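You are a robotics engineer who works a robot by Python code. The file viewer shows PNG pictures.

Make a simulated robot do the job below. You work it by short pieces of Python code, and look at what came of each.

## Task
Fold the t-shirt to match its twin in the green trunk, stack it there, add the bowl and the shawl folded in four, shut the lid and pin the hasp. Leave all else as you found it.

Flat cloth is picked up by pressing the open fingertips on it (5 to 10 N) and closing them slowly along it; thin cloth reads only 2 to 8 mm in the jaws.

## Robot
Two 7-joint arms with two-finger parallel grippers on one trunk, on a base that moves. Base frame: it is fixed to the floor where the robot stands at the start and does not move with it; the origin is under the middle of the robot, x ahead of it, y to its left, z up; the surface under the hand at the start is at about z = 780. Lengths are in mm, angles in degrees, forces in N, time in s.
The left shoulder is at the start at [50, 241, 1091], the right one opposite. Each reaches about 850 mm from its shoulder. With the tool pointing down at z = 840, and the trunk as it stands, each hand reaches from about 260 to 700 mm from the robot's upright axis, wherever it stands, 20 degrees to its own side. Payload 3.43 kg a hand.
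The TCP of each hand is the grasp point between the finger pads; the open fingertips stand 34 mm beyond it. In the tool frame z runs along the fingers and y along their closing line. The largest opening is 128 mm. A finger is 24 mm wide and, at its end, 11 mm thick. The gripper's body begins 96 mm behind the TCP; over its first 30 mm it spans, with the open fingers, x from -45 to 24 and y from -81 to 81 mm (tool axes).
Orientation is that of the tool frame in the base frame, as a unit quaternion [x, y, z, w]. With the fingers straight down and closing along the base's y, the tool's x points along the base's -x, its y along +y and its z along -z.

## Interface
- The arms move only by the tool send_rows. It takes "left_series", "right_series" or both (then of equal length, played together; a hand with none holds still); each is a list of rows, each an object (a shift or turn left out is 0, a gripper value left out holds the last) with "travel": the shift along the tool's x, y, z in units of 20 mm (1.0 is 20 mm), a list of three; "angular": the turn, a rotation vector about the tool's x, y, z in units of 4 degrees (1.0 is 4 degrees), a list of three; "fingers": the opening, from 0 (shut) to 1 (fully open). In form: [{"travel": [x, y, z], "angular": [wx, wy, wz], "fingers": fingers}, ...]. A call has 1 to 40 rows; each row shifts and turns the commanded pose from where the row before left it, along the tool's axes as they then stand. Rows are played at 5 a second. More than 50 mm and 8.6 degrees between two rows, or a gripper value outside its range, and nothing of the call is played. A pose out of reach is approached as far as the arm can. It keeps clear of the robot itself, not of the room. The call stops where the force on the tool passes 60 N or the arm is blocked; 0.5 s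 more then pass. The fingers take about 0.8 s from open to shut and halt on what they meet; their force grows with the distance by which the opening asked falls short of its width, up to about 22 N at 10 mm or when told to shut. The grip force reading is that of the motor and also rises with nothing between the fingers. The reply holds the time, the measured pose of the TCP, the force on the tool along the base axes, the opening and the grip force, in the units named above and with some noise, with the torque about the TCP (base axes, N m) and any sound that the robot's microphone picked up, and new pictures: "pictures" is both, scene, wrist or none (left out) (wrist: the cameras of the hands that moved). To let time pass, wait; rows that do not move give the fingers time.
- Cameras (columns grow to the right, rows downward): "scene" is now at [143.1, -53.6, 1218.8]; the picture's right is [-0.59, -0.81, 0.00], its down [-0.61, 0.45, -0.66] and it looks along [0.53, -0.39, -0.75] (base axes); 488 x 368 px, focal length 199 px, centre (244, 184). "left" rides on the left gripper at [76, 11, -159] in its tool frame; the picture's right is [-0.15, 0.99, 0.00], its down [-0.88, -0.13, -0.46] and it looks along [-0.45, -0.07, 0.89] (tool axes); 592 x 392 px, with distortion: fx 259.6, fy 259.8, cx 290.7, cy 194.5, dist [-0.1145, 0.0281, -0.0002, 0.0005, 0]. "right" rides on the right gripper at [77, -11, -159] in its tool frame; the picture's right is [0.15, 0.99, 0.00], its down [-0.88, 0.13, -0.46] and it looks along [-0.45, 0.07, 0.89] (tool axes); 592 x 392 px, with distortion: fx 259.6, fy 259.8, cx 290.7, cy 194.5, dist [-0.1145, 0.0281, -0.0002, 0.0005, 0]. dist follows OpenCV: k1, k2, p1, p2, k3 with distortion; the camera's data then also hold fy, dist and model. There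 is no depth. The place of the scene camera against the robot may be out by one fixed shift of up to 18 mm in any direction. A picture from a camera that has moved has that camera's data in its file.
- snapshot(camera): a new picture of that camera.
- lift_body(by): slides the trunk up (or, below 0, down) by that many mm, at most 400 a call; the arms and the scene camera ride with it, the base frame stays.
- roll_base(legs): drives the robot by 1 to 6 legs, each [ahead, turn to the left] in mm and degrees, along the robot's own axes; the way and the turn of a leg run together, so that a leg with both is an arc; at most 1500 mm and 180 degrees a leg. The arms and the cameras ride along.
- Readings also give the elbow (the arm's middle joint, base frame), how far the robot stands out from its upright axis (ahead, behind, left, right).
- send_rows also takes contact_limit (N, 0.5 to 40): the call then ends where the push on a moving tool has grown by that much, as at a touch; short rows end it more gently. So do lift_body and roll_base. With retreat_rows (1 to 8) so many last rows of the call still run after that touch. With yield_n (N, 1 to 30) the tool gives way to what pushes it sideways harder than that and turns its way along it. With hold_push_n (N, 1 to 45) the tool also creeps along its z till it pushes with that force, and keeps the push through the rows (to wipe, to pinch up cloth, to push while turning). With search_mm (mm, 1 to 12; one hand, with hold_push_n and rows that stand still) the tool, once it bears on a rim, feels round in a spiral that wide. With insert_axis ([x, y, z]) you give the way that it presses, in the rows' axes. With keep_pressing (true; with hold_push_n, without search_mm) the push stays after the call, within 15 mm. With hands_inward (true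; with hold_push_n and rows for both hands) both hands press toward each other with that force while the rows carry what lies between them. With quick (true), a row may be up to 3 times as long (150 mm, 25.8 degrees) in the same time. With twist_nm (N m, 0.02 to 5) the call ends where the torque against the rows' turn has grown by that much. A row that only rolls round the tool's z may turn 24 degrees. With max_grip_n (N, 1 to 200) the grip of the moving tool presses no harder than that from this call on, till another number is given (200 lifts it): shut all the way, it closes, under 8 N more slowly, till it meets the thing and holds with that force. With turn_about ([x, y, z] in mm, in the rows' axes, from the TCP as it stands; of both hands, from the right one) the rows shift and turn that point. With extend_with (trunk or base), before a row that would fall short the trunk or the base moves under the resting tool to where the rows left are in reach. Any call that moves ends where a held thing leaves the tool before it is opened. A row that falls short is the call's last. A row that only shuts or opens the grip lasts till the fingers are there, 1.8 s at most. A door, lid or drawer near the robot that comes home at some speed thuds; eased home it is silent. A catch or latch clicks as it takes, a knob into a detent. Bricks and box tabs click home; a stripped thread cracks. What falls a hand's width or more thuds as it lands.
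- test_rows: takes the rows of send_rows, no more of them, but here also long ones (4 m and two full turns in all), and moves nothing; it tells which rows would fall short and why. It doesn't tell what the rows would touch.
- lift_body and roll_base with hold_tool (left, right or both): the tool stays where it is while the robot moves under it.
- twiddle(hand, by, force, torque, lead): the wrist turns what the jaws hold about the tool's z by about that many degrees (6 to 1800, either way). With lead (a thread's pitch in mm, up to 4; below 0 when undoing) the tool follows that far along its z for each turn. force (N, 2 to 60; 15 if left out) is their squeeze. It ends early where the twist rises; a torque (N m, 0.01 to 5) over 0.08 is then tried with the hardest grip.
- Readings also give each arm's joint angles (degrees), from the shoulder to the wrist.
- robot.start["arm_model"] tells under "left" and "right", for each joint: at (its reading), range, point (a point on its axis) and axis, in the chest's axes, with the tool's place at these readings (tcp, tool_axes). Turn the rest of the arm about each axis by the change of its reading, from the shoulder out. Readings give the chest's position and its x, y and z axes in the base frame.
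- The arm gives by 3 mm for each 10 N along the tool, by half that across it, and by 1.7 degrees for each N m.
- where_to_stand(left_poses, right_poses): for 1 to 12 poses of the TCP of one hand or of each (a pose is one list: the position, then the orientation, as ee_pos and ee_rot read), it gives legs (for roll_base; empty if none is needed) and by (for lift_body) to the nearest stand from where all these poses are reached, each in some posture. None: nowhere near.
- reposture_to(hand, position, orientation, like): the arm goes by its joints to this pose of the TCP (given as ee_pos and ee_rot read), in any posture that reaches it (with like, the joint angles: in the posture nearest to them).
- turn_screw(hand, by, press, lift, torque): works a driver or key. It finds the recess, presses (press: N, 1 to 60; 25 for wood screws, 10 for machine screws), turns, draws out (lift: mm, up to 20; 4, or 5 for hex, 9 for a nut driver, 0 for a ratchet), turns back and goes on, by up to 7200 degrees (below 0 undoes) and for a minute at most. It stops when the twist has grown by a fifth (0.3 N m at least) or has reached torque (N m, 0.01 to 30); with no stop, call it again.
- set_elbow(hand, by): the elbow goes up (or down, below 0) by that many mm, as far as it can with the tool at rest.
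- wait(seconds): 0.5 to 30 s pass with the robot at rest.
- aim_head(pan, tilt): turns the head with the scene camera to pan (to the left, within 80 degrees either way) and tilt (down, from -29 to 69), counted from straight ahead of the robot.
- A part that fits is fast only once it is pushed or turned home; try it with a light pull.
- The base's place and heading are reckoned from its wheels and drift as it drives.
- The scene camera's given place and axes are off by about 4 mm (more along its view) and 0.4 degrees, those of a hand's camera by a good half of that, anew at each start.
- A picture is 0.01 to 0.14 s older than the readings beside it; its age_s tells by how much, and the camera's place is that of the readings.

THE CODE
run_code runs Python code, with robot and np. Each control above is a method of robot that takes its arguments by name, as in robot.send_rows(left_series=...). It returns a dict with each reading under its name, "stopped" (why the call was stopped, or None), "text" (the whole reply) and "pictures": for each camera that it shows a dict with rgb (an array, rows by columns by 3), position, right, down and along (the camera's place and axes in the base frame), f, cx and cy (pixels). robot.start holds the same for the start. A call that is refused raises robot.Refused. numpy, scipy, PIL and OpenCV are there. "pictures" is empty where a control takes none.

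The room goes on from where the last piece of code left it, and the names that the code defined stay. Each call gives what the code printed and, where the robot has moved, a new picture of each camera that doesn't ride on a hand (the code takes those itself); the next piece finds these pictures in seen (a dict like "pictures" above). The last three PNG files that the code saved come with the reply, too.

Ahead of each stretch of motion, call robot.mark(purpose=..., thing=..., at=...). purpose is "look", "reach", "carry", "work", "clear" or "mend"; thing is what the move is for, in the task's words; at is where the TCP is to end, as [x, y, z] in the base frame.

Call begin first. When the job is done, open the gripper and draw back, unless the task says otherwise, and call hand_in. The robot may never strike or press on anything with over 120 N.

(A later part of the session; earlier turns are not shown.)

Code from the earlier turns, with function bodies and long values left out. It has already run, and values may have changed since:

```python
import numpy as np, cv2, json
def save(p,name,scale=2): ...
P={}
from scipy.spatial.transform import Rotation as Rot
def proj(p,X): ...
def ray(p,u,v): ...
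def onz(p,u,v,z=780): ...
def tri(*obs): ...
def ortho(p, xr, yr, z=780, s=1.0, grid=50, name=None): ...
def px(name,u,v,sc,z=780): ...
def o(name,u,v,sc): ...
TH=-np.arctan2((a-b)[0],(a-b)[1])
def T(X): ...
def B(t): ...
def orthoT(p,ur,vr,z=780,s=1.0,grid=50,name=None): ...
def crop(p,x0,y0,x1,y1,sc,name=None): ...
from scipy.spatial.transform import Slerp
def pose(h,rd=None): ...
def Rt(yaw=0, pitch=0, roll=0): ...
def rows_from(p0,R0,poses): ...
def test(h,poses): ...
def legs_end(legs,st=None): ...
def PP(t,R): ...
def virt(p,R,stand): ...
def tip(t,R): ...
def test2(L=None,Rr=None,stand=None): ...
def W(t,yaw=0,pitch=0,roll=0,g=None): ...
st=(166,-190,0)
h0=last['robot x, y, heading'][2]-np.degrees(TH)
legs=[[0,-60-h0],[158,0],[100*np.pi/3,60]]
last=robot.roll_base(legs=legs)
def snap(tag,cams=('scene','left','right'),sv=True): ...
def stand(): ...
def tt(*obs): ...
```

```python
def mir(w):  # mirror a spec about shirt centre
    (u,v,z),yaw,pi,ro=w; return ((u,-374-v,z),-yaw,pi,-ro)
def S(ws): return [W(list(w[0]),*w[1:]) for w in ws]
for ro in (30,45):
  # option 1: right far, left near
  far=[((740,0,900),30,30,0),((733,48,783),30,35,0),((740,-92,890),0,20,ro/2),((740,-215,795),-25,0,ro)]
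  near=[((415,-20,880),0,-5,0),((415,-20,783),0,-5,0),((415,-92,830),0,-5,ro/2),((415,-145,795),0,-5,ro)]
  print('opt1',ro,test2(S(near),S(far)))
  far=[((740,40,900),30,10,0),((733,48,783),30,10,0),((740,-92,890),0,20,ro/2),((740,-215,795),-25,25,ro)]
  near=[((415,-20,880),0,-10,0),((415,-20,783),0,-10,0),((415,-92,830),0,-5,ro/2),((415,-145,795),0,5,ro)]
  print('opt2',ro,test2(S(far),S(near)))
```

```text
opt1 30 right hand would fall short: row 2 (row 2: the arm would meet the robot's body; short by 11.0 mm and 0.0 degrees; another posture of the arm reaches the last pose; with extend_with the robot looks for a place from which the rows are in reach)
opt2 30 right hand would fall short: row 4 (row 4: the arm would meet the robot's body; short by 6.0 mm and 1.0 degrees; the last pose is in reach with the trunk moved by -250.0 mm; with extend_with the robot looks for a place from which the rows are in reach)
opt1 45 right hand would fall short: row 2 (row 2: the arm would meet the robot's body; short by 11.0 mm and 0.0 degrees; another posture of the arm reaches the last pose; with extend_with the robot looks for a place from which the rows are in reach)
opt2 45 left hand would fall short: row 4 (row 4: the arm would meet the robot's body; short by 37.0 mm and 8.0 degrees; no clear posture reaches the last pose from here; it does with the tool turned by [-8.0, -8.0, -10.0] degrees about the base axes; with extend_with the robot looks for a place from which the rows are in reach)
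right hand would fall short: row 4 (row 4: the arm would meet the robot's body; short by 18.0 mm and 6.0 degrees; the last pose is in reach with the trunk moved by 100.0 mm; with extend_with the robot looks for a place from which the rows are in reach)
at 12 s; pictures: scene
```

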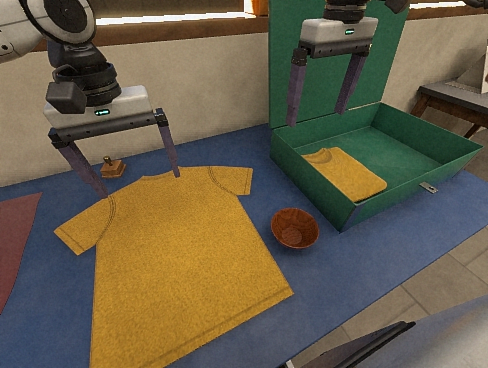

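```python
def short(t): return 'OK' if t.startswith('every') else ' | '.join(l[:5]+l[l.find(':')+1:l.find('degrees')] for l in t.split('\n'))
for pn in (-5,0,5):
  for yf,pf in ((30,30),(30,40),(45,35),(20,40)):
    far=[((740,0,880),yf,pf,0),((733,48,783),yf,pf,0),((740,-92,890),0,20,20),((740,-215,795),-25,0,45)]
    near=[((415,-20,880),0,pn,0),((415,-20,783),0,pn,0),((415,-92,830),0,pn,20),((415,-145,795),0,-5,45)]
    print('opt1',pn,yf,pf,short(test2(S(near),S(far))))
for pn in (-10,-5,0):
  for rf,pf in ((15,20),(25,20),(30,25)):
    far=[((740,40,900),30,10,0),((733,48,783),30,10,0),((740,-92,890),0,15,rf/2),((740,-215,795),-25,pf,rf)]
    near=[((415,-20,880),0,-10,0),((415,-20,783),0,-10,0),((415,-92,830),0,-10,20),((415,-145,795),0,pn,45)]
    print('opt2',pn,rf,pf,short(test2(S(far),S(near))))
```

```text
opt1 -5 30 30 right row 2 (row 2: the arm would meet the robot's body; short by 57.0 mm and 0.0 
opt1 -5 30 40 OK
opt1 -5 45 35 OK
opt1 -5 20 40 right row 2 (row 2: the arm would meet the robot's body; short by 35.0 mm and 0.0 
opt1 0 30 30 left  row 1, 2, 3, 4 (row 1: joint 4 at its end (1 is at the shoulder); short by 9.0 mm and 0.0  | right row 2 (row 2: the arm would meet the robot's body; short by 57.0 mm and 0.0 
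opt1 0 30 40 left  row 1, 2, 3, 4 (row 1: joint 4 at its end (1 is at the shoulder); short by 9.0 mm and 0.0 
opt1 0 45 35 left  row 1, 2, 3, 4 (row 1: joint 4 at its end (1 is at the shoulder); short by 9.0 mm and 0.0 
opt1 0 20 40 left  row 1, 2, 3, 4 (row 1: joint 4 at its end (1 is at the shoulder); short by 9.0 mm and 0.0  | right row 2 (row 2: the arm would meet the robot's body; short by 35.0 mm and 0.0 
opt1 5 30 30 left  row 1, 2, 3, 4 (row 1: joint 4 at its end (1 is at the shoulder); short by 28.0 mm and 0.0  | right row 2 (row 2: the arm would meet the robot's body; short by 57.0 mm and 0.0 
opt1 5 30 40 left  row 1, 2, 3, 4 (row 1: joint 4 at its end (1 is at the shoulder); short by 28.0 mm and 0.0 
opt1 5 45 35 left  row 1, 2, 3, 4 (row 1: joint 4 at its end (1 is at the shoulder); short by 28.0 mm and 0.0 
opt1 5 20 40 left  row 1, 2, 3, 4 (row 1: joint 4 at its end (1 is at the shoulder); short by 28.0 mm and 0.0  | right row 2 (row 2: the arm would meet the robot's body; short by 35.0 mm and 0.0 
opt2 -10 15 20 OK
opt2 -10 25 20 OK
opt2 -10 30 25 OK
opt2 -5 15 20 OK
opt2 -5 25 20 OK
opt2 -5 30 25 OK
opt2 0 15 20 OK
opt2 0 25 20 OK
opt2 0 30 25 OK
at 12 s; pictures: scene
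```

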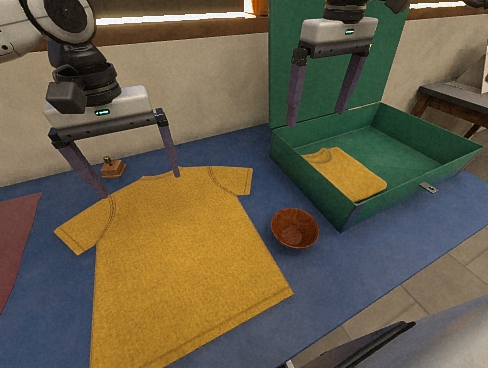

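```python
from scipy.interpolate import PchipInterpolator
from scipy.spatial.transform import RotationSpline
G={'left':128.,'right':128.}
def curve(start,ways):
    pts=[start]+list(ways)
    ps=np.array([q[0] for q in pts]); Rs=Rot.concatenate([q[1] for q in pts])
    gs=[pts[0][2]]
    for q in pts[1:]: gs.append(q[2] if len(q)>2 and q[2] is not None else gs[-1])
    d=[max(np.linalg.norm(ps[i+1]-ps[i]),5*np.degrees((Rs[i].inv()*Rs[i+1]).magnitude()),abs(gs[i+1]-gs[i])*0.5,1e-2) for i in range(len(pts)-1)]
    return ps,Rs,np.array(gs,float),np.array(d)
def sample(cv,knots,ss):
    ps,Rs,gs,_=cv
    Pp=PchipInterpolator(knots,ps)(ss); Rr=Slerp(knots,Rs)(np.clip(ss,knots[0],knots[-1])); g=np.interp(ss,knots,gs)
    return [(Pp[i],Rr[i],g[i]) for i in range(len(ss))]
def ease(n):
    k=min(3,n//2); w=np.ones(n)
    for i in range(k): w[i]=w[-1-i]=(i+1)/(k+1)
    return np.cumsum(w)/w.sum()
def plan(L=None,Rr=None,step=35,rd=None,sync=True,nmin=2):
    cvs={h:curve((*pose(h,rd),G[h]),w) for h,w in (('left',L),('right',Rr)) if w is not None}
    ds={h:c[3] for h,c in cvs.items()}
    if sync and len(cvs)==2 and len(ds['left'])==len(ds['right']):
        m=np.maximum(ds['left'],ds['right']); ds={h:m for h in cvs}
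    tot=max(d.sum() for d in ds.values())
    n=max(nmin,int(np.ceil(tot/step))+ (2 if tot>3*step else 0))
    while True:
        out={h:sample(cvs[h],np.r_[0,np.cumsum(ds[h])]/ds[h].sum(),ease(n)) for h in cvs}
        rows={h:rows_from(*pose(h,rd),out[h]) for h in out}
        mt=max(np.linalg.norm(r['travel'])*20 for h in rows for r in rows[h]); ma=max(np.linalg.norm(r['angular'])*4 for h in rows for r in rows[h])
        if mt<=min(48,step*1.3) and ma<=8.3: break
        n+=1
    return out,rows
def status(rd=None):
    rd=rd or last
    print('t',rd['clock'],'stopped:',rd['stopped'],'| trunk',rd['chest position'][2], {k:rd[k] for k in rd if 'sound' in k or 'heard' in k})
    for h in ('left','right'):
        p,R=pose(h,rd)
        print(' ',h,'tip',T(p+34*R.apply([0,0,1])),'zax',T(100*R.apply([0,0,1])),'F',T(rd[h+'_force']),'w',rd[h+'_width'],'gf',rd[h+'_grasp_force'],'q',rd[h+'_joint angles'])
    std=('clock','left_','right_','trunk travel','robot x','stands out','chest','head pan')
    for l in rd['text'].split('\n'):
        if not l.startswith(std): print('  >',l)
def check(rows):
    n=len(next(iter(rows.values())))
    if n>40: return 'too long %d'%n
    return robot.test_rows(**{h+'_series':rows[h] for h in rows})['text']
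def go(L=None,Rr=None,step=35,dry=False,force=False,sync=True,nmin=2,quiet=False,**kw):
    global last
    out,rows=plan(L,Rr,step,sync=sync,nmin=nmin)
    t=check(rows); n=len(next(iter(rows.values())))
    if dry or (not t.startswith('every') and not force):
        print('NOT RUN' if not dry else 'dry',n,'rows:',t); return False
    last=robot.send_rows(**{h+'_series':rows[h] for h in rows},**kw)
    for h in out: G[h]=float(out[h][-1][2])
    if not quiet or last['stopped']: status()
    return last['stopped'] is None
def mark(p,thing,w): robot.mark(purpose=p,thing=thing,at=[float(x) for x in (w[0] if isinstance(w,tuple) else w)])
last=robot.wait(seconds=0.5) if False else last
L=[W([715,10,890],20,7,0,60),W([732,48,815],30,10,0,34)]
Rr=[W([520,-300,930],0,-5,0,70),W([425,-60,865],0,-10,0,40),W([415,-22,815],0,-10,0,34)]
mark('reach','t-shirt, left sleeve and left hem corner',L[-1])
if go(L,Rr,step=42): snap('b')
```

```text
t 16.5 stopped: None | trunk 1091.9 {}
  left tip [732.6  48.1 814.5] zax [ 15.1   8.8 -98.5] F [2.2 0.5 0.2] w 33.7 gf 0.1 q [94.1, 38.4, -98.2, 86.1, 83.8, -82.6, 78.9]
  right tip [415.6 -21.4 814.9] zax [-17.4  -0.  -98.5] F [0.6 1.6 0.4] w 34.0 gf 0.0 q [95.1, -17.2, -95.9, 86.1, -74.6, 81.0, -79.3]
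  > left joints allow a turn about the tool's z of: [250.0, -90.0]
  > right joints allow a turn about the tool's z of: [50.0, -90.0]
at 17 s; pictures: scene, bs.png, bl.png, br.png
```

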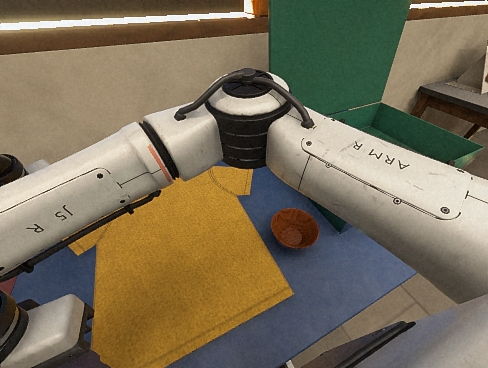

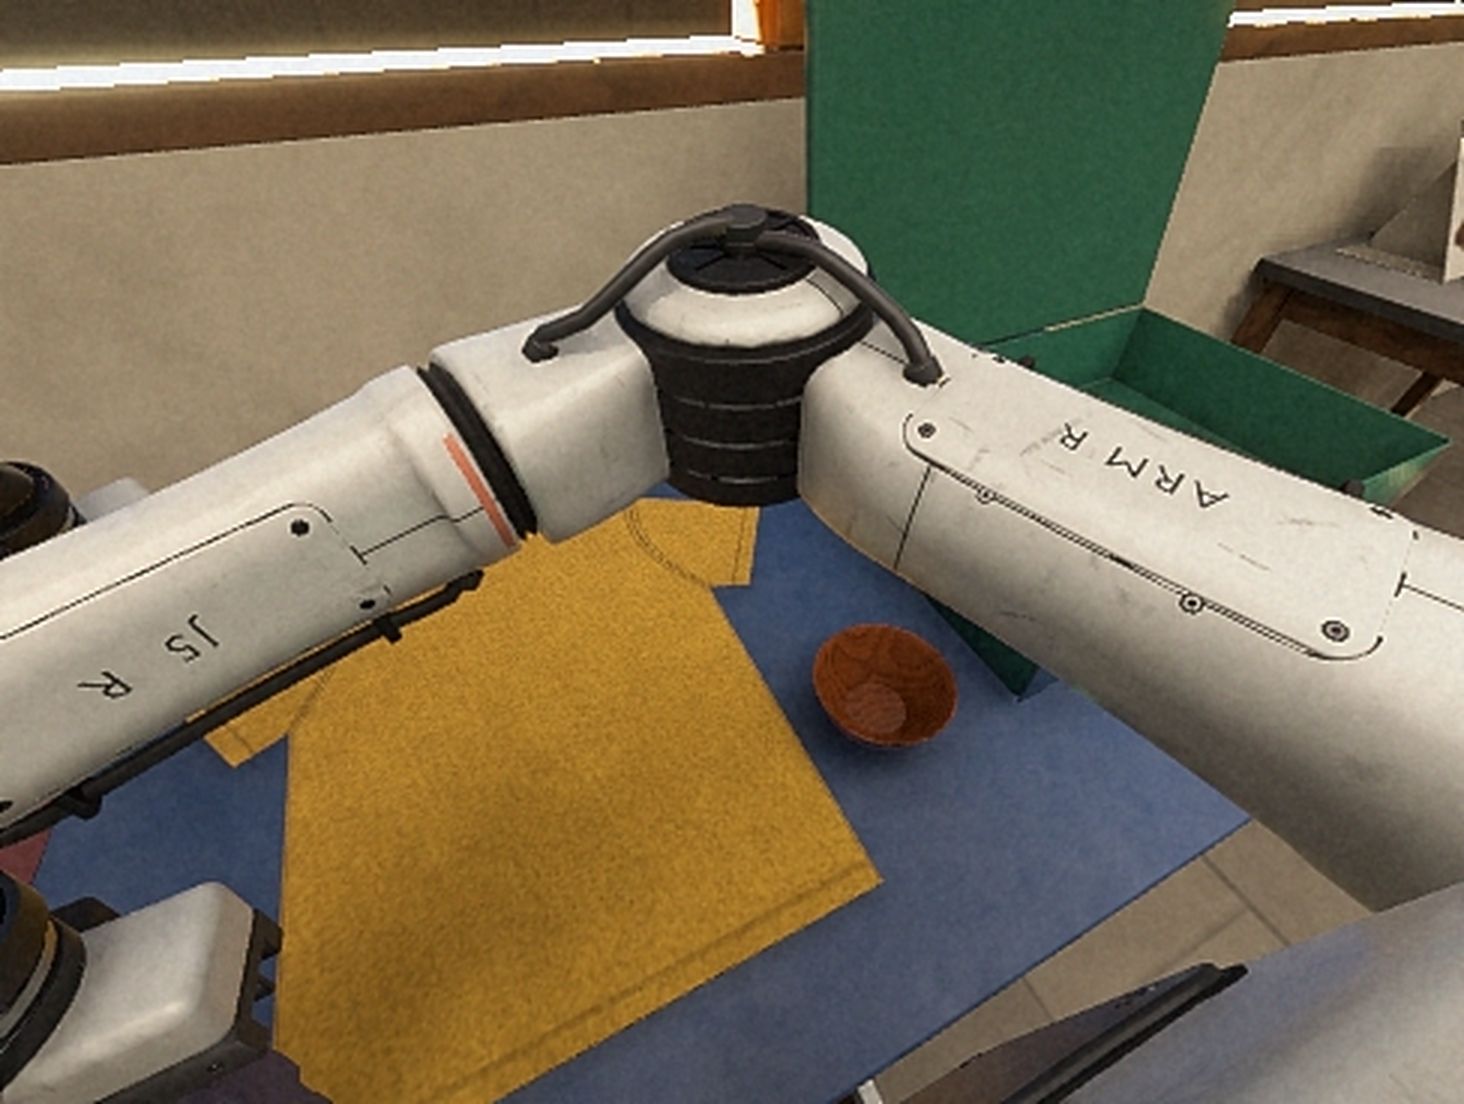

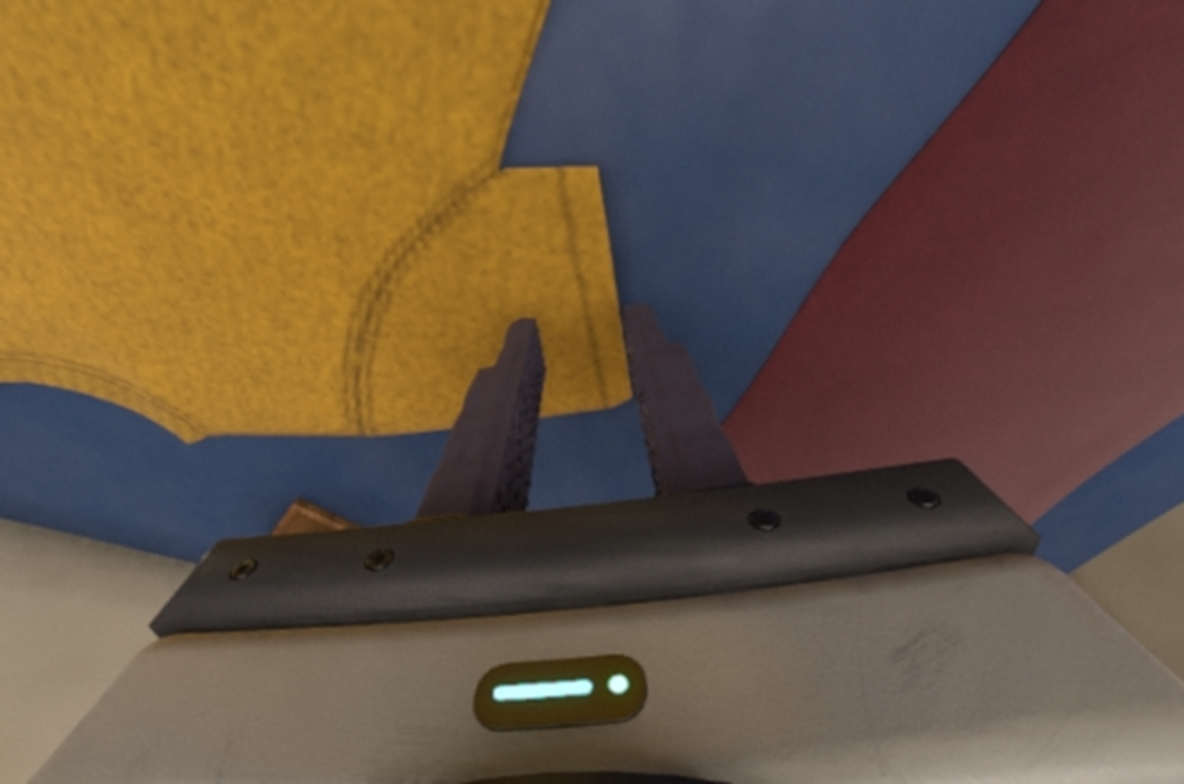

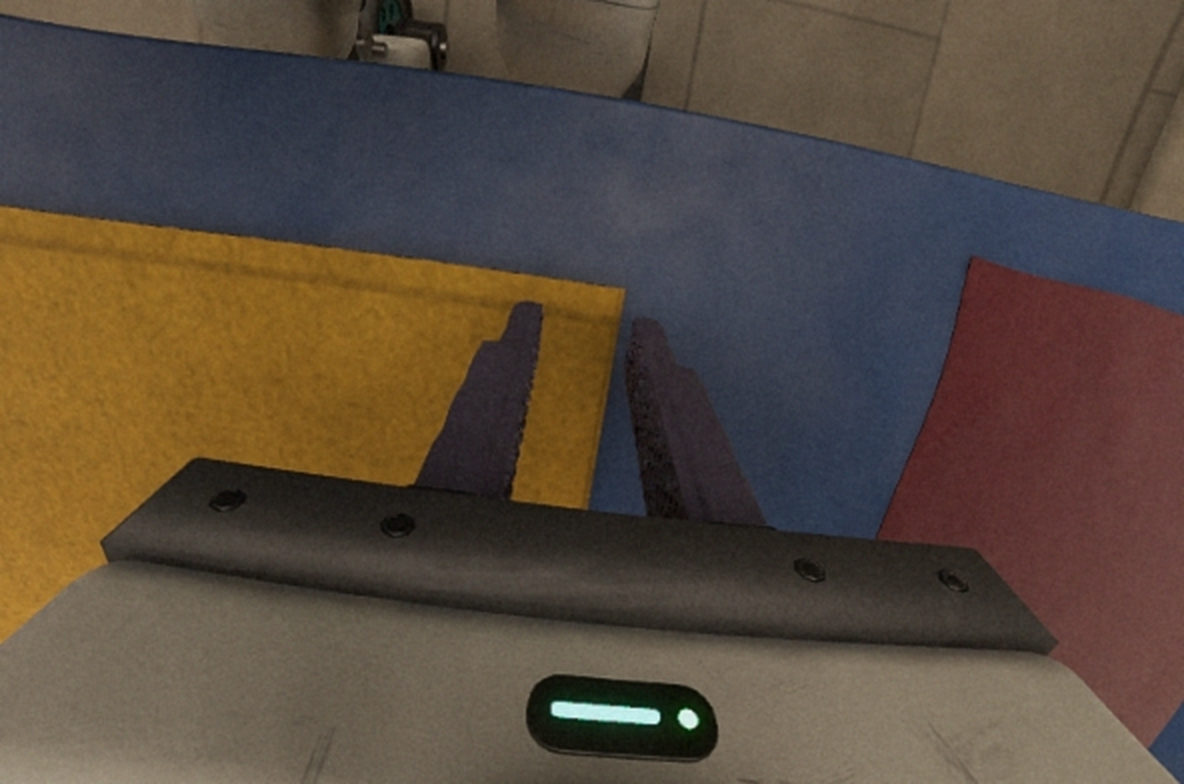

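```python
for z in (780,784):
    print(z,'cuff low',T(px('bl',598,166,2,z)),'cuff tip',T(px('bl',632,400,2,z)),'collar',T(px('bl',190,443,2,z)),'hem',T(px('br',625,288,2,z)),T(px('br',590,508,2,z)))
print(tt(o('bl',598,166,2),o('al',870,217,2)))
print(tt(o('bl',632,400,2),o('al',936,343,2)))
for h,c in (('left','bl'),('right','br')):
    p,R=pose(h)
    for sy in (-1,1):
        print(h,[(2*proj(P[c],p+R.apply([sx,sy*17,34]))+0.5).round() for sx in (12,-12)])
print('table edge',T(px('br',640,100,2)),T(px('br',200,42,2)))
```

```text
780 cuff low [675.1  33.5 780. ] cuff tip [776.   94.9 780. ] collar [ 893.8 -129.4  780. ] hem [394.7  -3.5 780. ] [508.8  -2.3 780. ]
784 cuff low [674.3  33.  784. ] cuff tip [773.3  93.2 784. ] collar [ 888.9 -126.8  784. ] hem [394.4  -4.  784. ] [506.5  -2.8 784. ]
(array([675.6,  33.5, 780.2]), array([0.5, 0.5]))
(array([778.1,  96.2, 776.3]), array([0.4, 0.4]))
left [array([533., 319.]), array([544., 374.])]
left [array([620., 306.]), array([626., 362.])]
right [array([543., 308.]), array([536., 364.])]
right [array([629., 321.]), array([618., 375.])]
table edge [314.8 -10.2 780. ] [ 314.6 -200.2  780. ]
at 17 s; pictures: none, as the robot has not moved
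```

```python
def pinch(sides,push=7,pre=4,n=6,frac=0.45):
    # sides: hand -> sign of tool y toward the finger that is to stay in place
    global last
    kw={}
    for h,sg in sides.items():
        w=G[h]
        rows=[{'travel':[0,0,0],'fingers':w/128} for _ in range(pre)]
        for i in range(n): rows.append({'travel':[0,sg*frac*w/n/20,0],'fingers':w*(n-1-i)/n/128})
        rows+= [{'travel':[0,0,0],'fingers':0}]*2
        kw[h+'_series']=rows
    last=robot.send_rows(hold_push_n=push,**kw)
    for h in sides: G[h]=0.
    status()
L=[W([735,44.5,786],30,10,0,34)]; Rr=[W([412,-24.5,786],0,-10,0,34)]
mark('reach','t-shirt, left sleeve and left hem corner',L[-1])
if go(L,Rr,step=12):
    mark('work','pinch up the t-shirt edge',L[-1])
    pinch({'left':-1,'right':-1})
    snap('c',('left','right'))
```

```text
t 17.6 stopped: None | trunk 1092.0 {}
  left tip [734.7  44.3 786.3] zax [ 15.1   8.8 -98.5] F [ 0.1 -1.6  0.8] w 33.7 gf 0.1 q [91.1, 37.3, -98.9, 84.9, 81.7, -80.0, 79.5]
  right tip [412.3 -24.4 786.2] zax [-17.4  -0.1 -98.5] F [-0.5  1.2  0.8] w 34.0 gf 0.0 q [92.5, -17.1, -99.1, 87.0, -77.1, 78.2, -78.8]
  > left joints allow a turn about the tool's z of: [250.0, -90.0]
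  > right joints allow a turn about the tool's z of: [60.0, -90.0]
t 20.1 stopped: None | trunk 1092.0 {}
  left tip [743.6  33.2 784.2] zax [ 15.2   8.9 -98.4] F [-0.   1.3  7.1] w 5.5 gf 3.7 q [90.4, 34.6, -98.5, 81.8, 81.5, -79.9, 79.2]
  right tip [411.2 -37.9 784.7] zax [-17.2   0.4 -98.5] F [-0.3  4.1  7.1] w 4.1 gf 21.9 q [92.7, -14.6, -99.5, 90.6, -77.7, 77.3, -77.6]
  > left joints allow a turn about the tool's z of: [250.0, -90.0]
  > right joints allow a turn about the tool's z of: [140.0, -90.0]
at 20 s; pictures: scene, cl.png, cr.png
```

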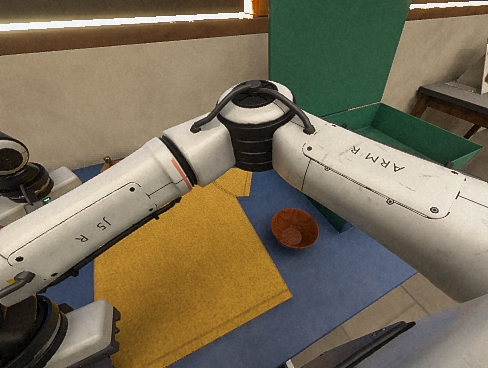

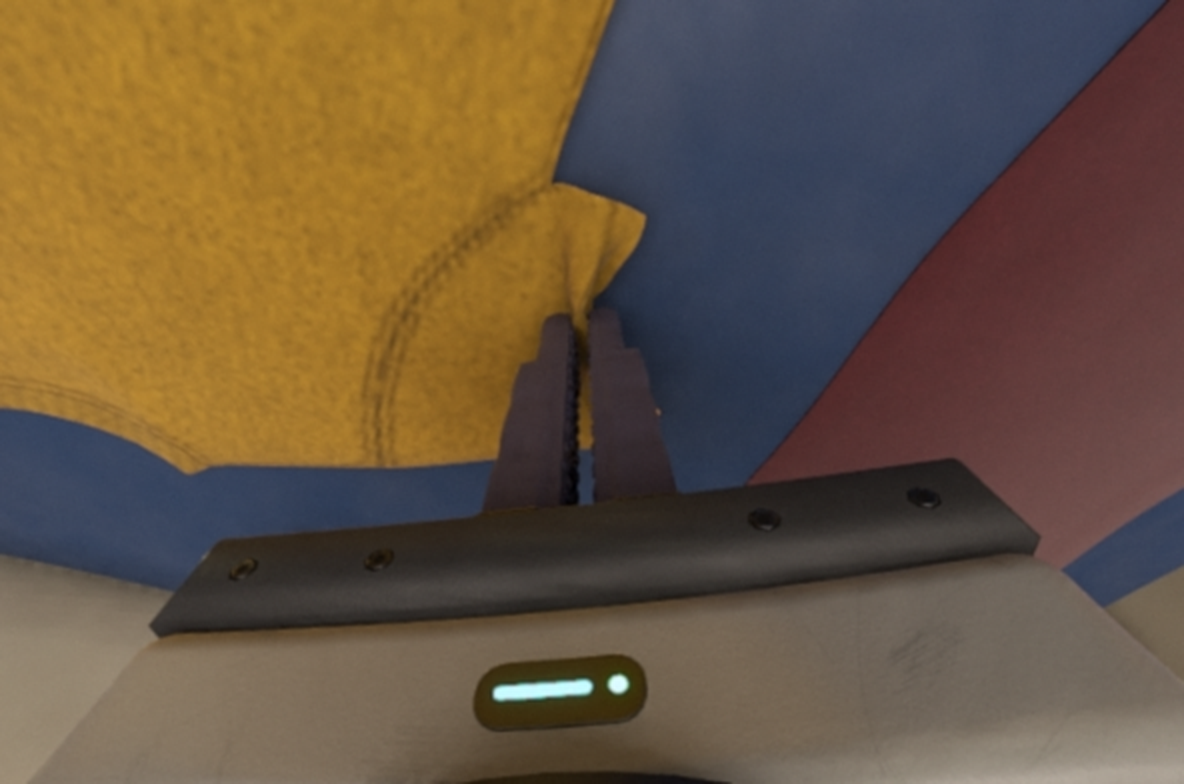

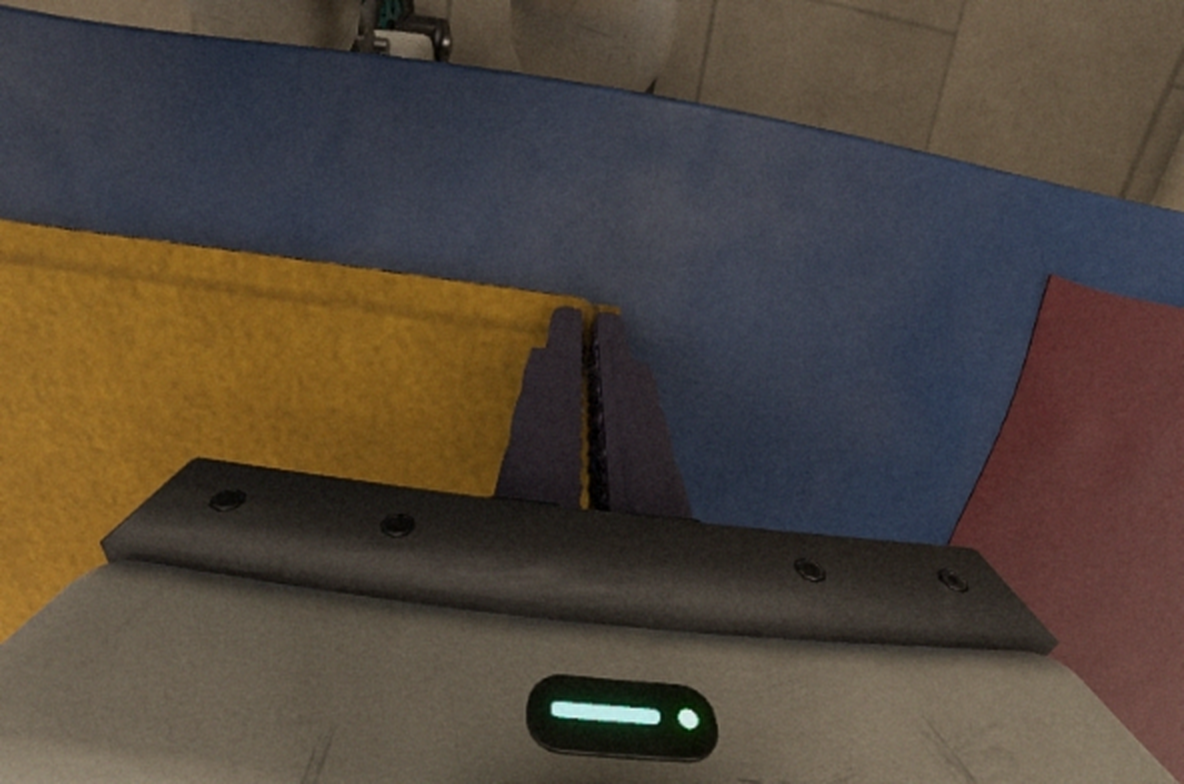

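```python
def arc(phis,u,v0,vf,sg,y0,y1,p0,p1,r1,z1=796,k=0.9,less=5):
    # sg=+1: flap starts at +v side
    a=abs(v0-vf); out=[]
    for ph in phis:
        f=ph/180; aa=a-less*f
        out.append(W([u,vf+sg*aa*np.cos(np.radians(ph)),785+(z1-785)*f+k*aa*np.sin(np.radians(ph))],sg*(y0+(y1-y0)*f),p0+(p1-p0)*f,sg*r1*f,0))
    return out
farA=lambda ph: arc(ph,743.5,33,-93,1,30,-25,10,25,30,z1=798,less=7)
nearA=lambda ph: arc(ph,411,-38,-93,1,0,0,-10,-7,45,z1=795,less=6)
mark('work','fold the t-shirt: left side in',farA([180])[0])
if go(farA([20,45,70,95]),nearA([20,45,70,95]),step=22): snap('d')
```

```text
t 23.0 stopped: None | trunk 1092.0 {}
  left tip [ 742.9 -104.5  897.8] zax [ 30.9  25.9 -91.5] F [ 0.4  0.9 -1.1] w 3.7 gf 21.4 q [101.8, 10.6, -97.2, 77.7, 79.7, -94.6, 64.2]
  right tip [410.8 -98.4 834.4] zax [-14.8  39.8 -90.6] F [ 2.5  0.4 -0.4] w 4.1 gf 21.6 q [91.5, 16.9, -94.0, 124.1, -89.0, 61.2, -75.3]
  > left joints allow a turn about the tool's z of: [230.0, -110.0]
  > right joints allow a turn about the tool's z of: [250.0, -90.0]
at 24 s; pictures: scene, ds.png, dl.png, dr.png
```

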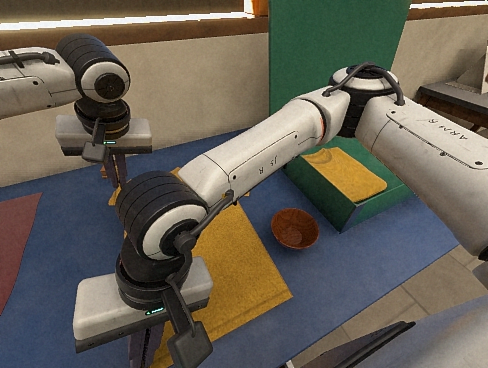

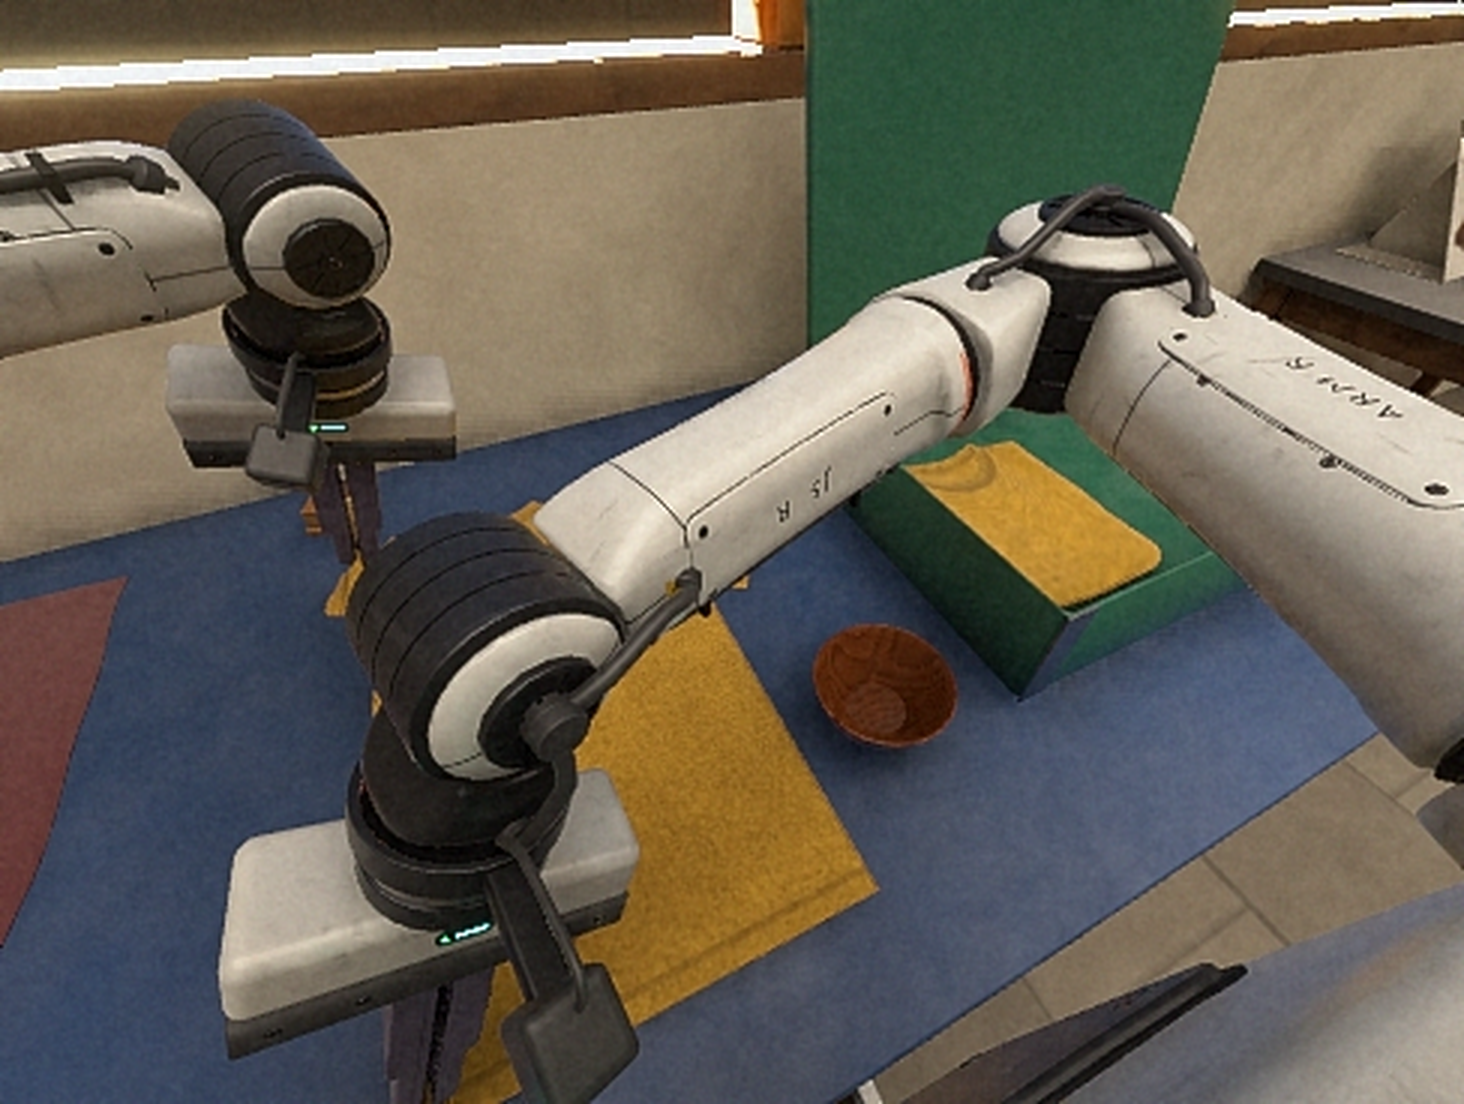

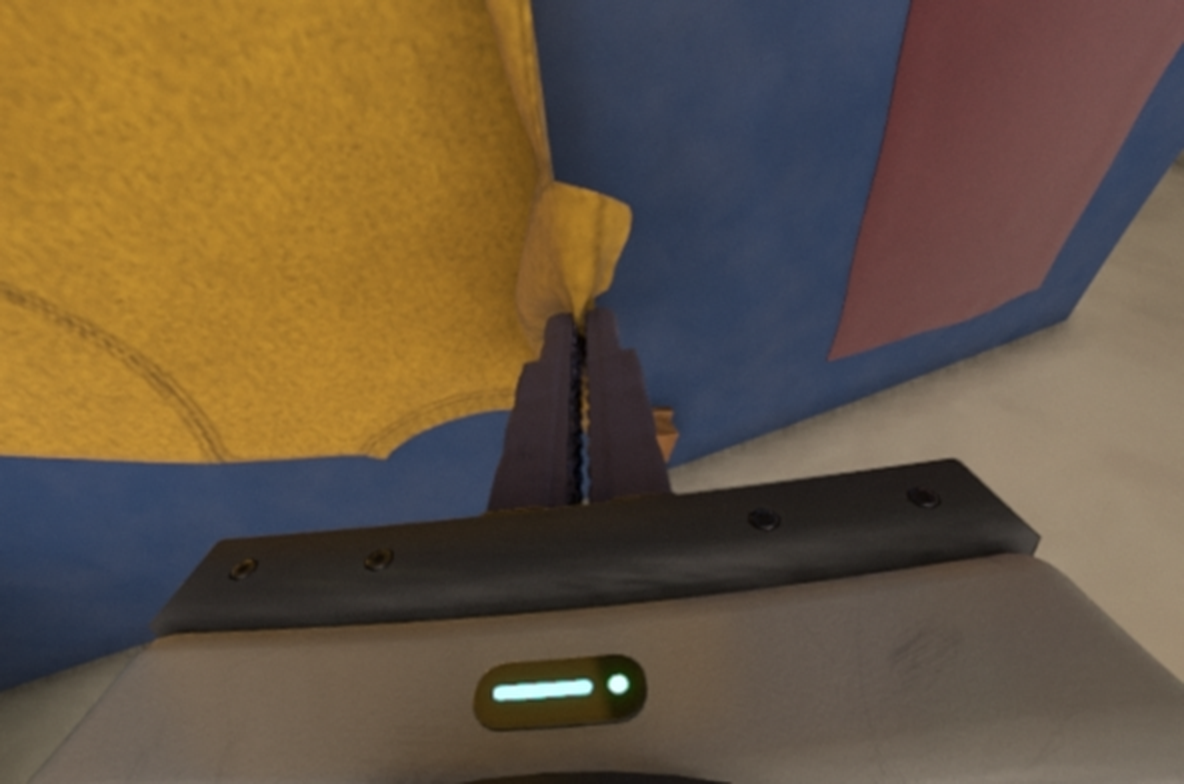

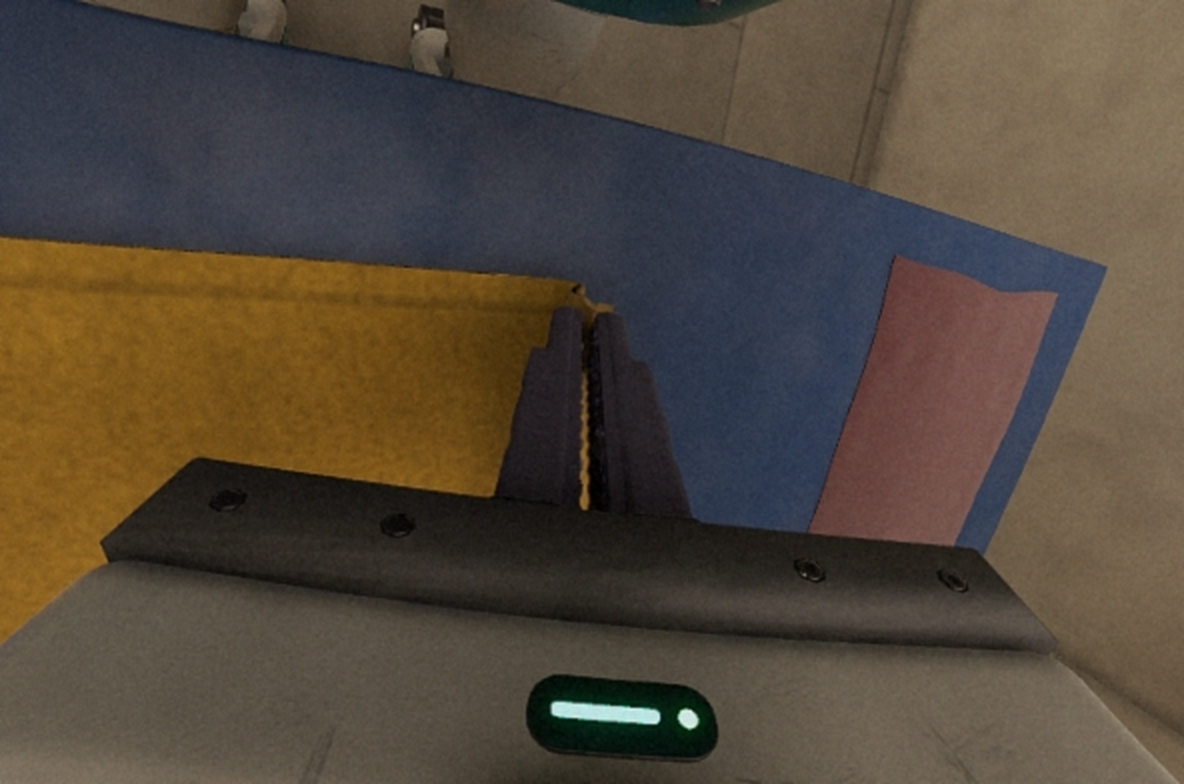

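```python
if go(farA([120,145,165,180]),nearA([120,145,165,180]),step=20): snap('e')
orthoT(P['el'],(450,950),(-450,100),z=785,s=2,name='o.png');
```

```text
t 26.1 stopped: None | trunk 1091.3 {}
  left tip [ 744.  -211.7  797.7] zax [ 38.   30.1 -87.5] F [0.7 0.2 0.6] w 3.7 gf 22.2 q [92.7, -11.7, -106.9, 58.8, 73.9, -86.6, 42.6]
  right tip [ 411.4 -143.3  794.8] zax [-12.1  70.  -70.4] F [2.8 1.3 1. ] w 4.1 gf 21.7 q [74.9, 44.5, -100.3, 135.5, -104.7, 38.8, -94.3]
  > left joints allow a turn about the tool's z of: [210.0, -130.0]
  > right joints allow a turn about the tool's z of: [280.0, -150.0]
at 26 s; pictures: scene, el.png, er.png, o.png
```

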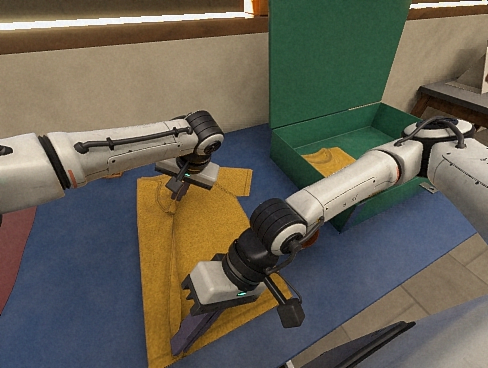

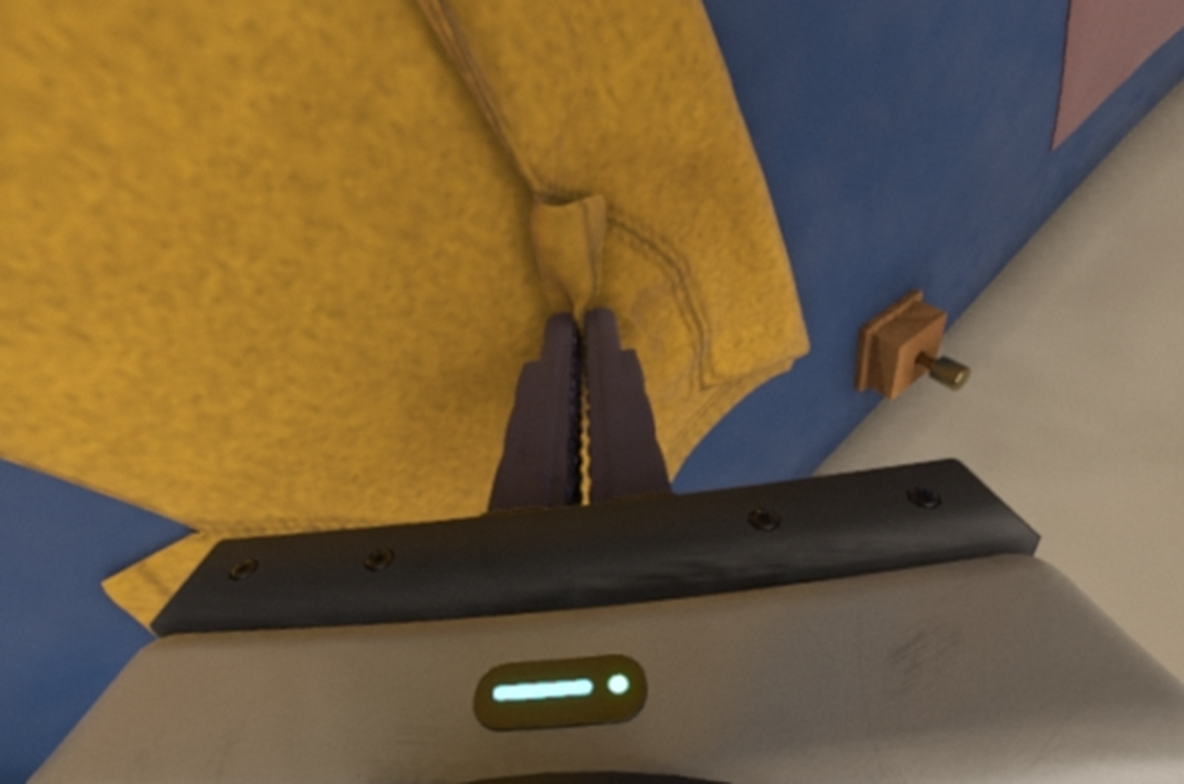

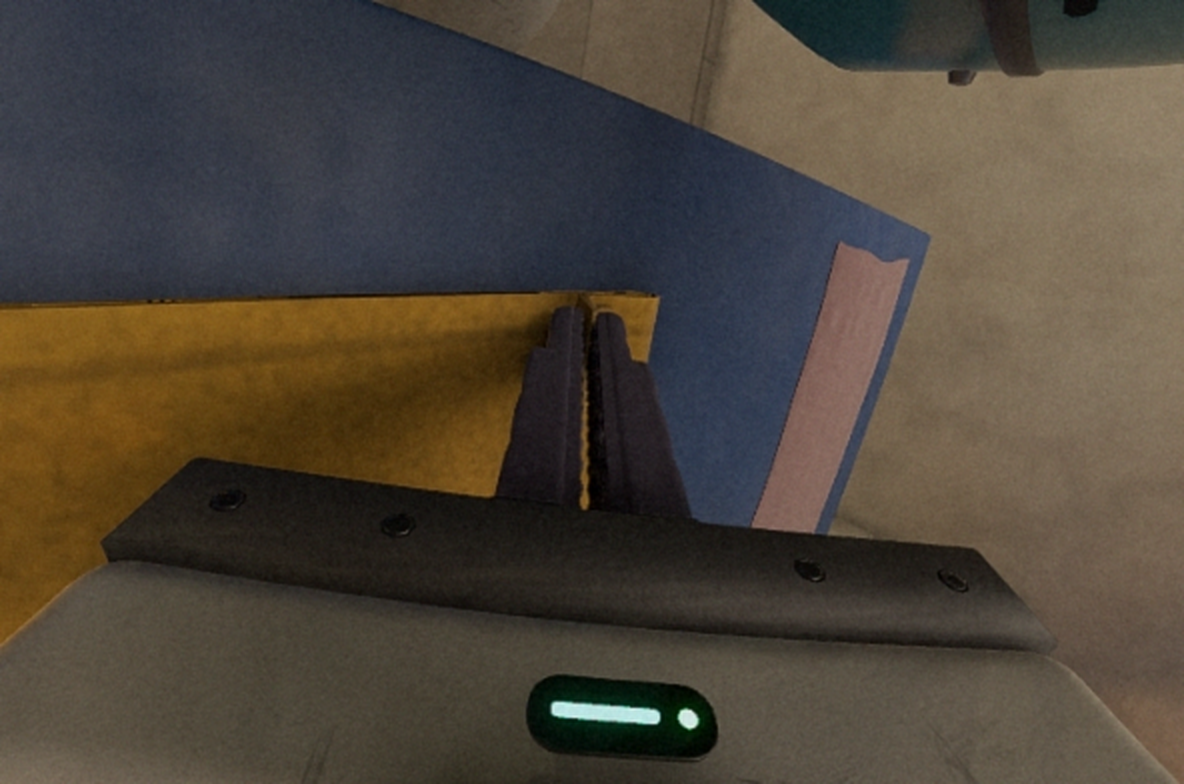

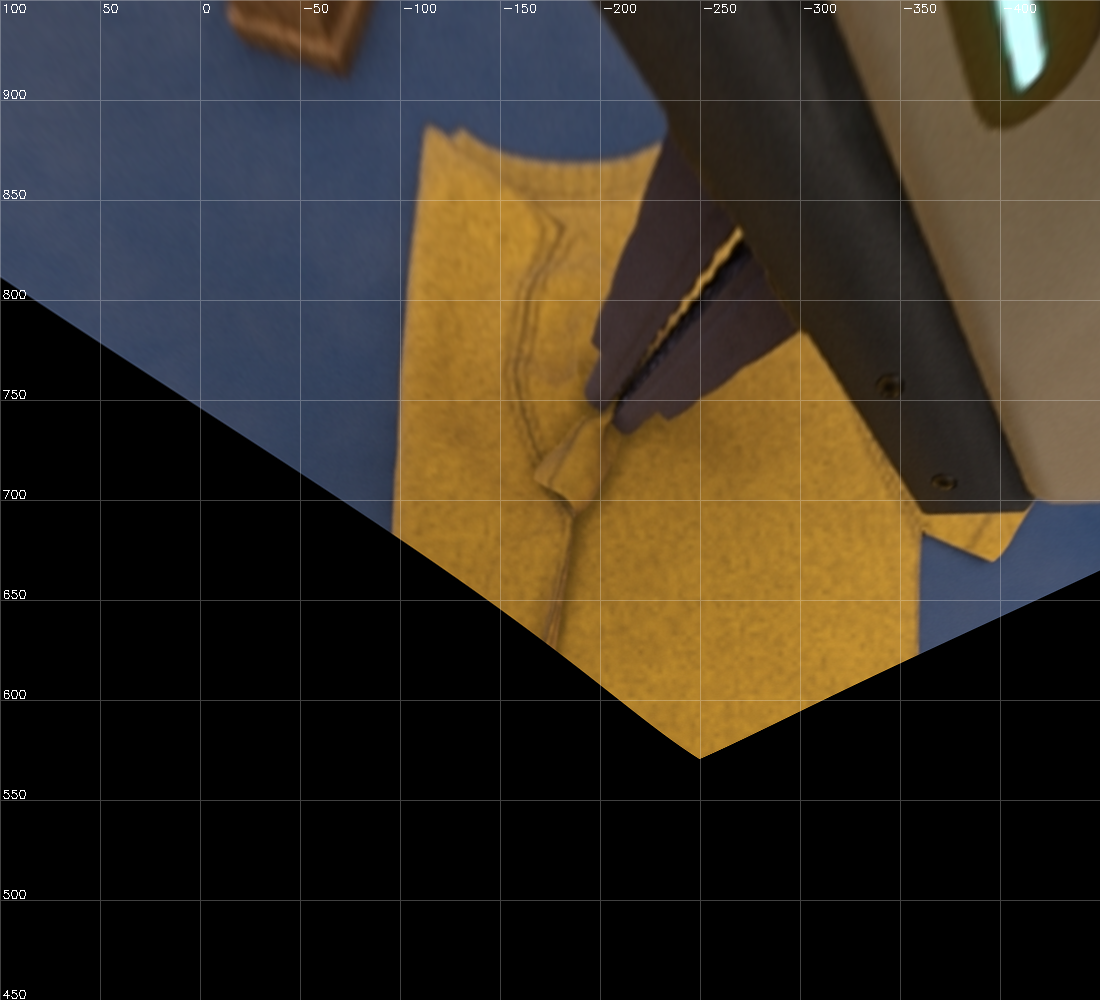

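```python
snap('e',('scene',),sv=False)
orthoT(P['es'],(330,950),(-500,50),z=789,s=2,name='o.png');
print(T(px('er',660,296,2,786)),T(px('er',648,365,2,786)),T(px('er',0,308,2,783)))
print('pin head',tt(o('el',961,377,2),o('as',319,473,3)))
```

```text
[396.  -82.4 786. ] [431.7 -81.  786. ] [ 392.1 -305.9  783. ]
pin head (array([971.3, -44.7, 834.6]), array([1.7, 1.7]))
at 26 s; pictures: o.png
```

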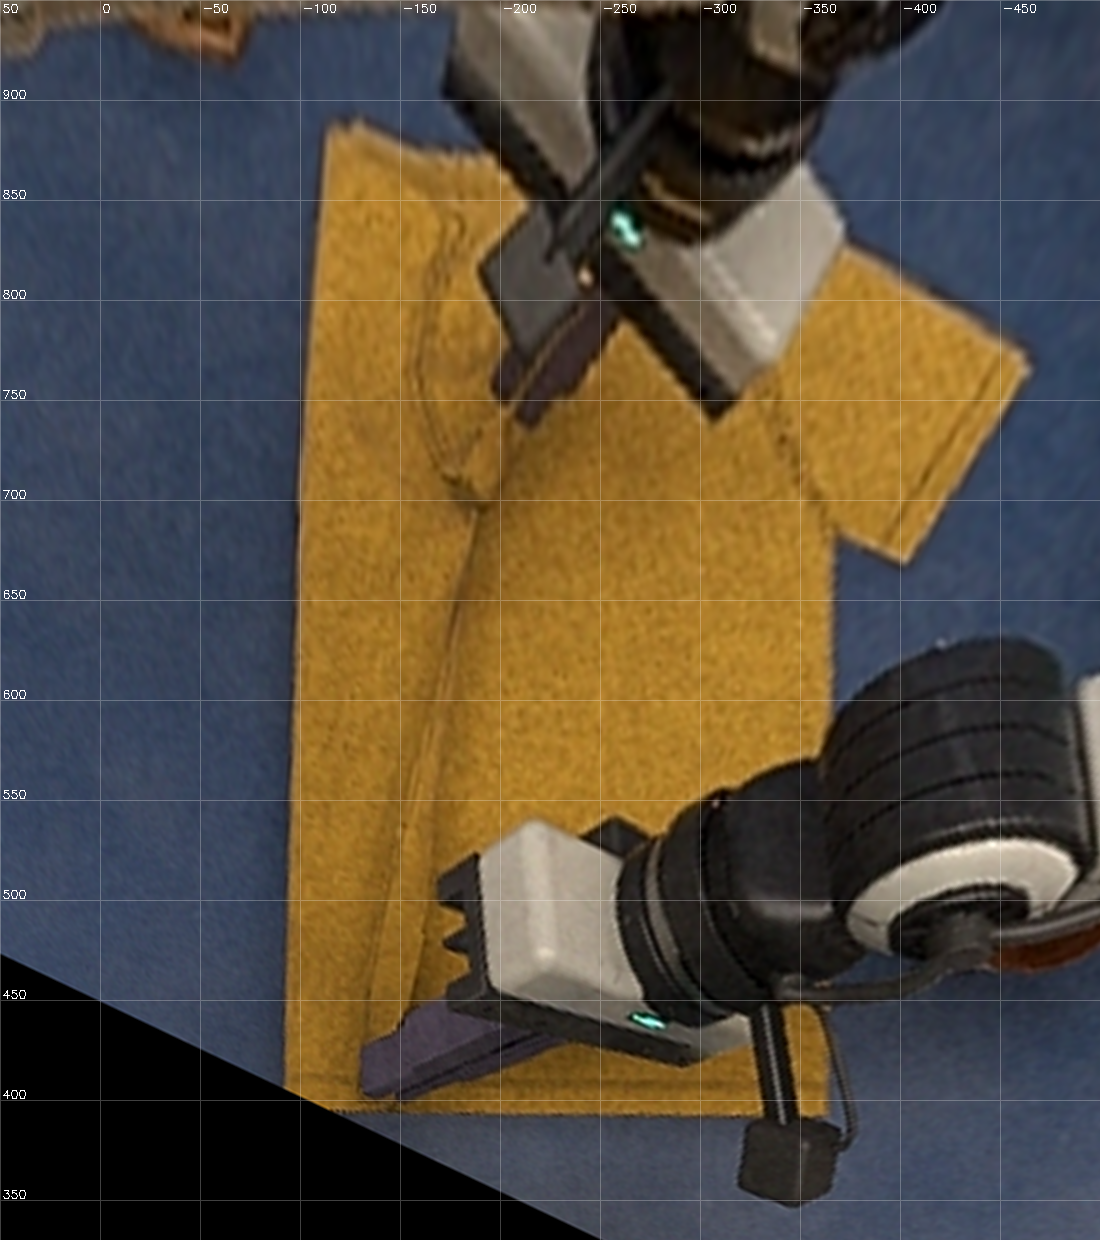

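```python
L=[W([744,-212,806],-25,25,30,26),W([742,-235,808],-25,27,22,28),W([738,-262,815],-22,28,12,30),W([690,-230,900],-10,15,5,34)]
Rr=[W([411,-143,804],0,-7,45,24),W([412,-160,808],0,-8,38,26),W([415,-182,816],0,-10,30,28),W([470,-330,900],0,-8,10,34)]
mark('clear','t-shirt, left flap',L[-1])
if go(L,Rr,step=20): 
    snap('f',sv=False); orthoT(P['fs'],(330,950),(-500,50),z=789,s=2,name='o.png'); save(P['fl'],'fl.png'); save(P['fr'],'fr.png')
```

```text
t 30.0 stopped: None | trunk 1090.1 {}
  left tip [ 690.3 -229.8  900.3] zax [ 25.4   4.3 -96.6] F [ 0.3 -1.2 -0.4] w 33.7 gf 0.2 q [100.8, 1.5, -91.0, 76.0, 85.7, -90.4, 64.0]
  right tip [ 470.3 -329.7  899.1] zax [-14.   17.7 -97.4] F [2.1 2.  0.8] w 34.0 gf 0.1 q [105.2, 52.8, -91.4, 127.8, -65.7, 85.1, -106.3]
  > left joints allow a turn about the tool's z of: [230.0, -110.0]
  > right joints allow a turn about the tool's z of: [300.0, -70.0]
at 30 s; pictures: scene, o.png, fl.png, fr.png
```

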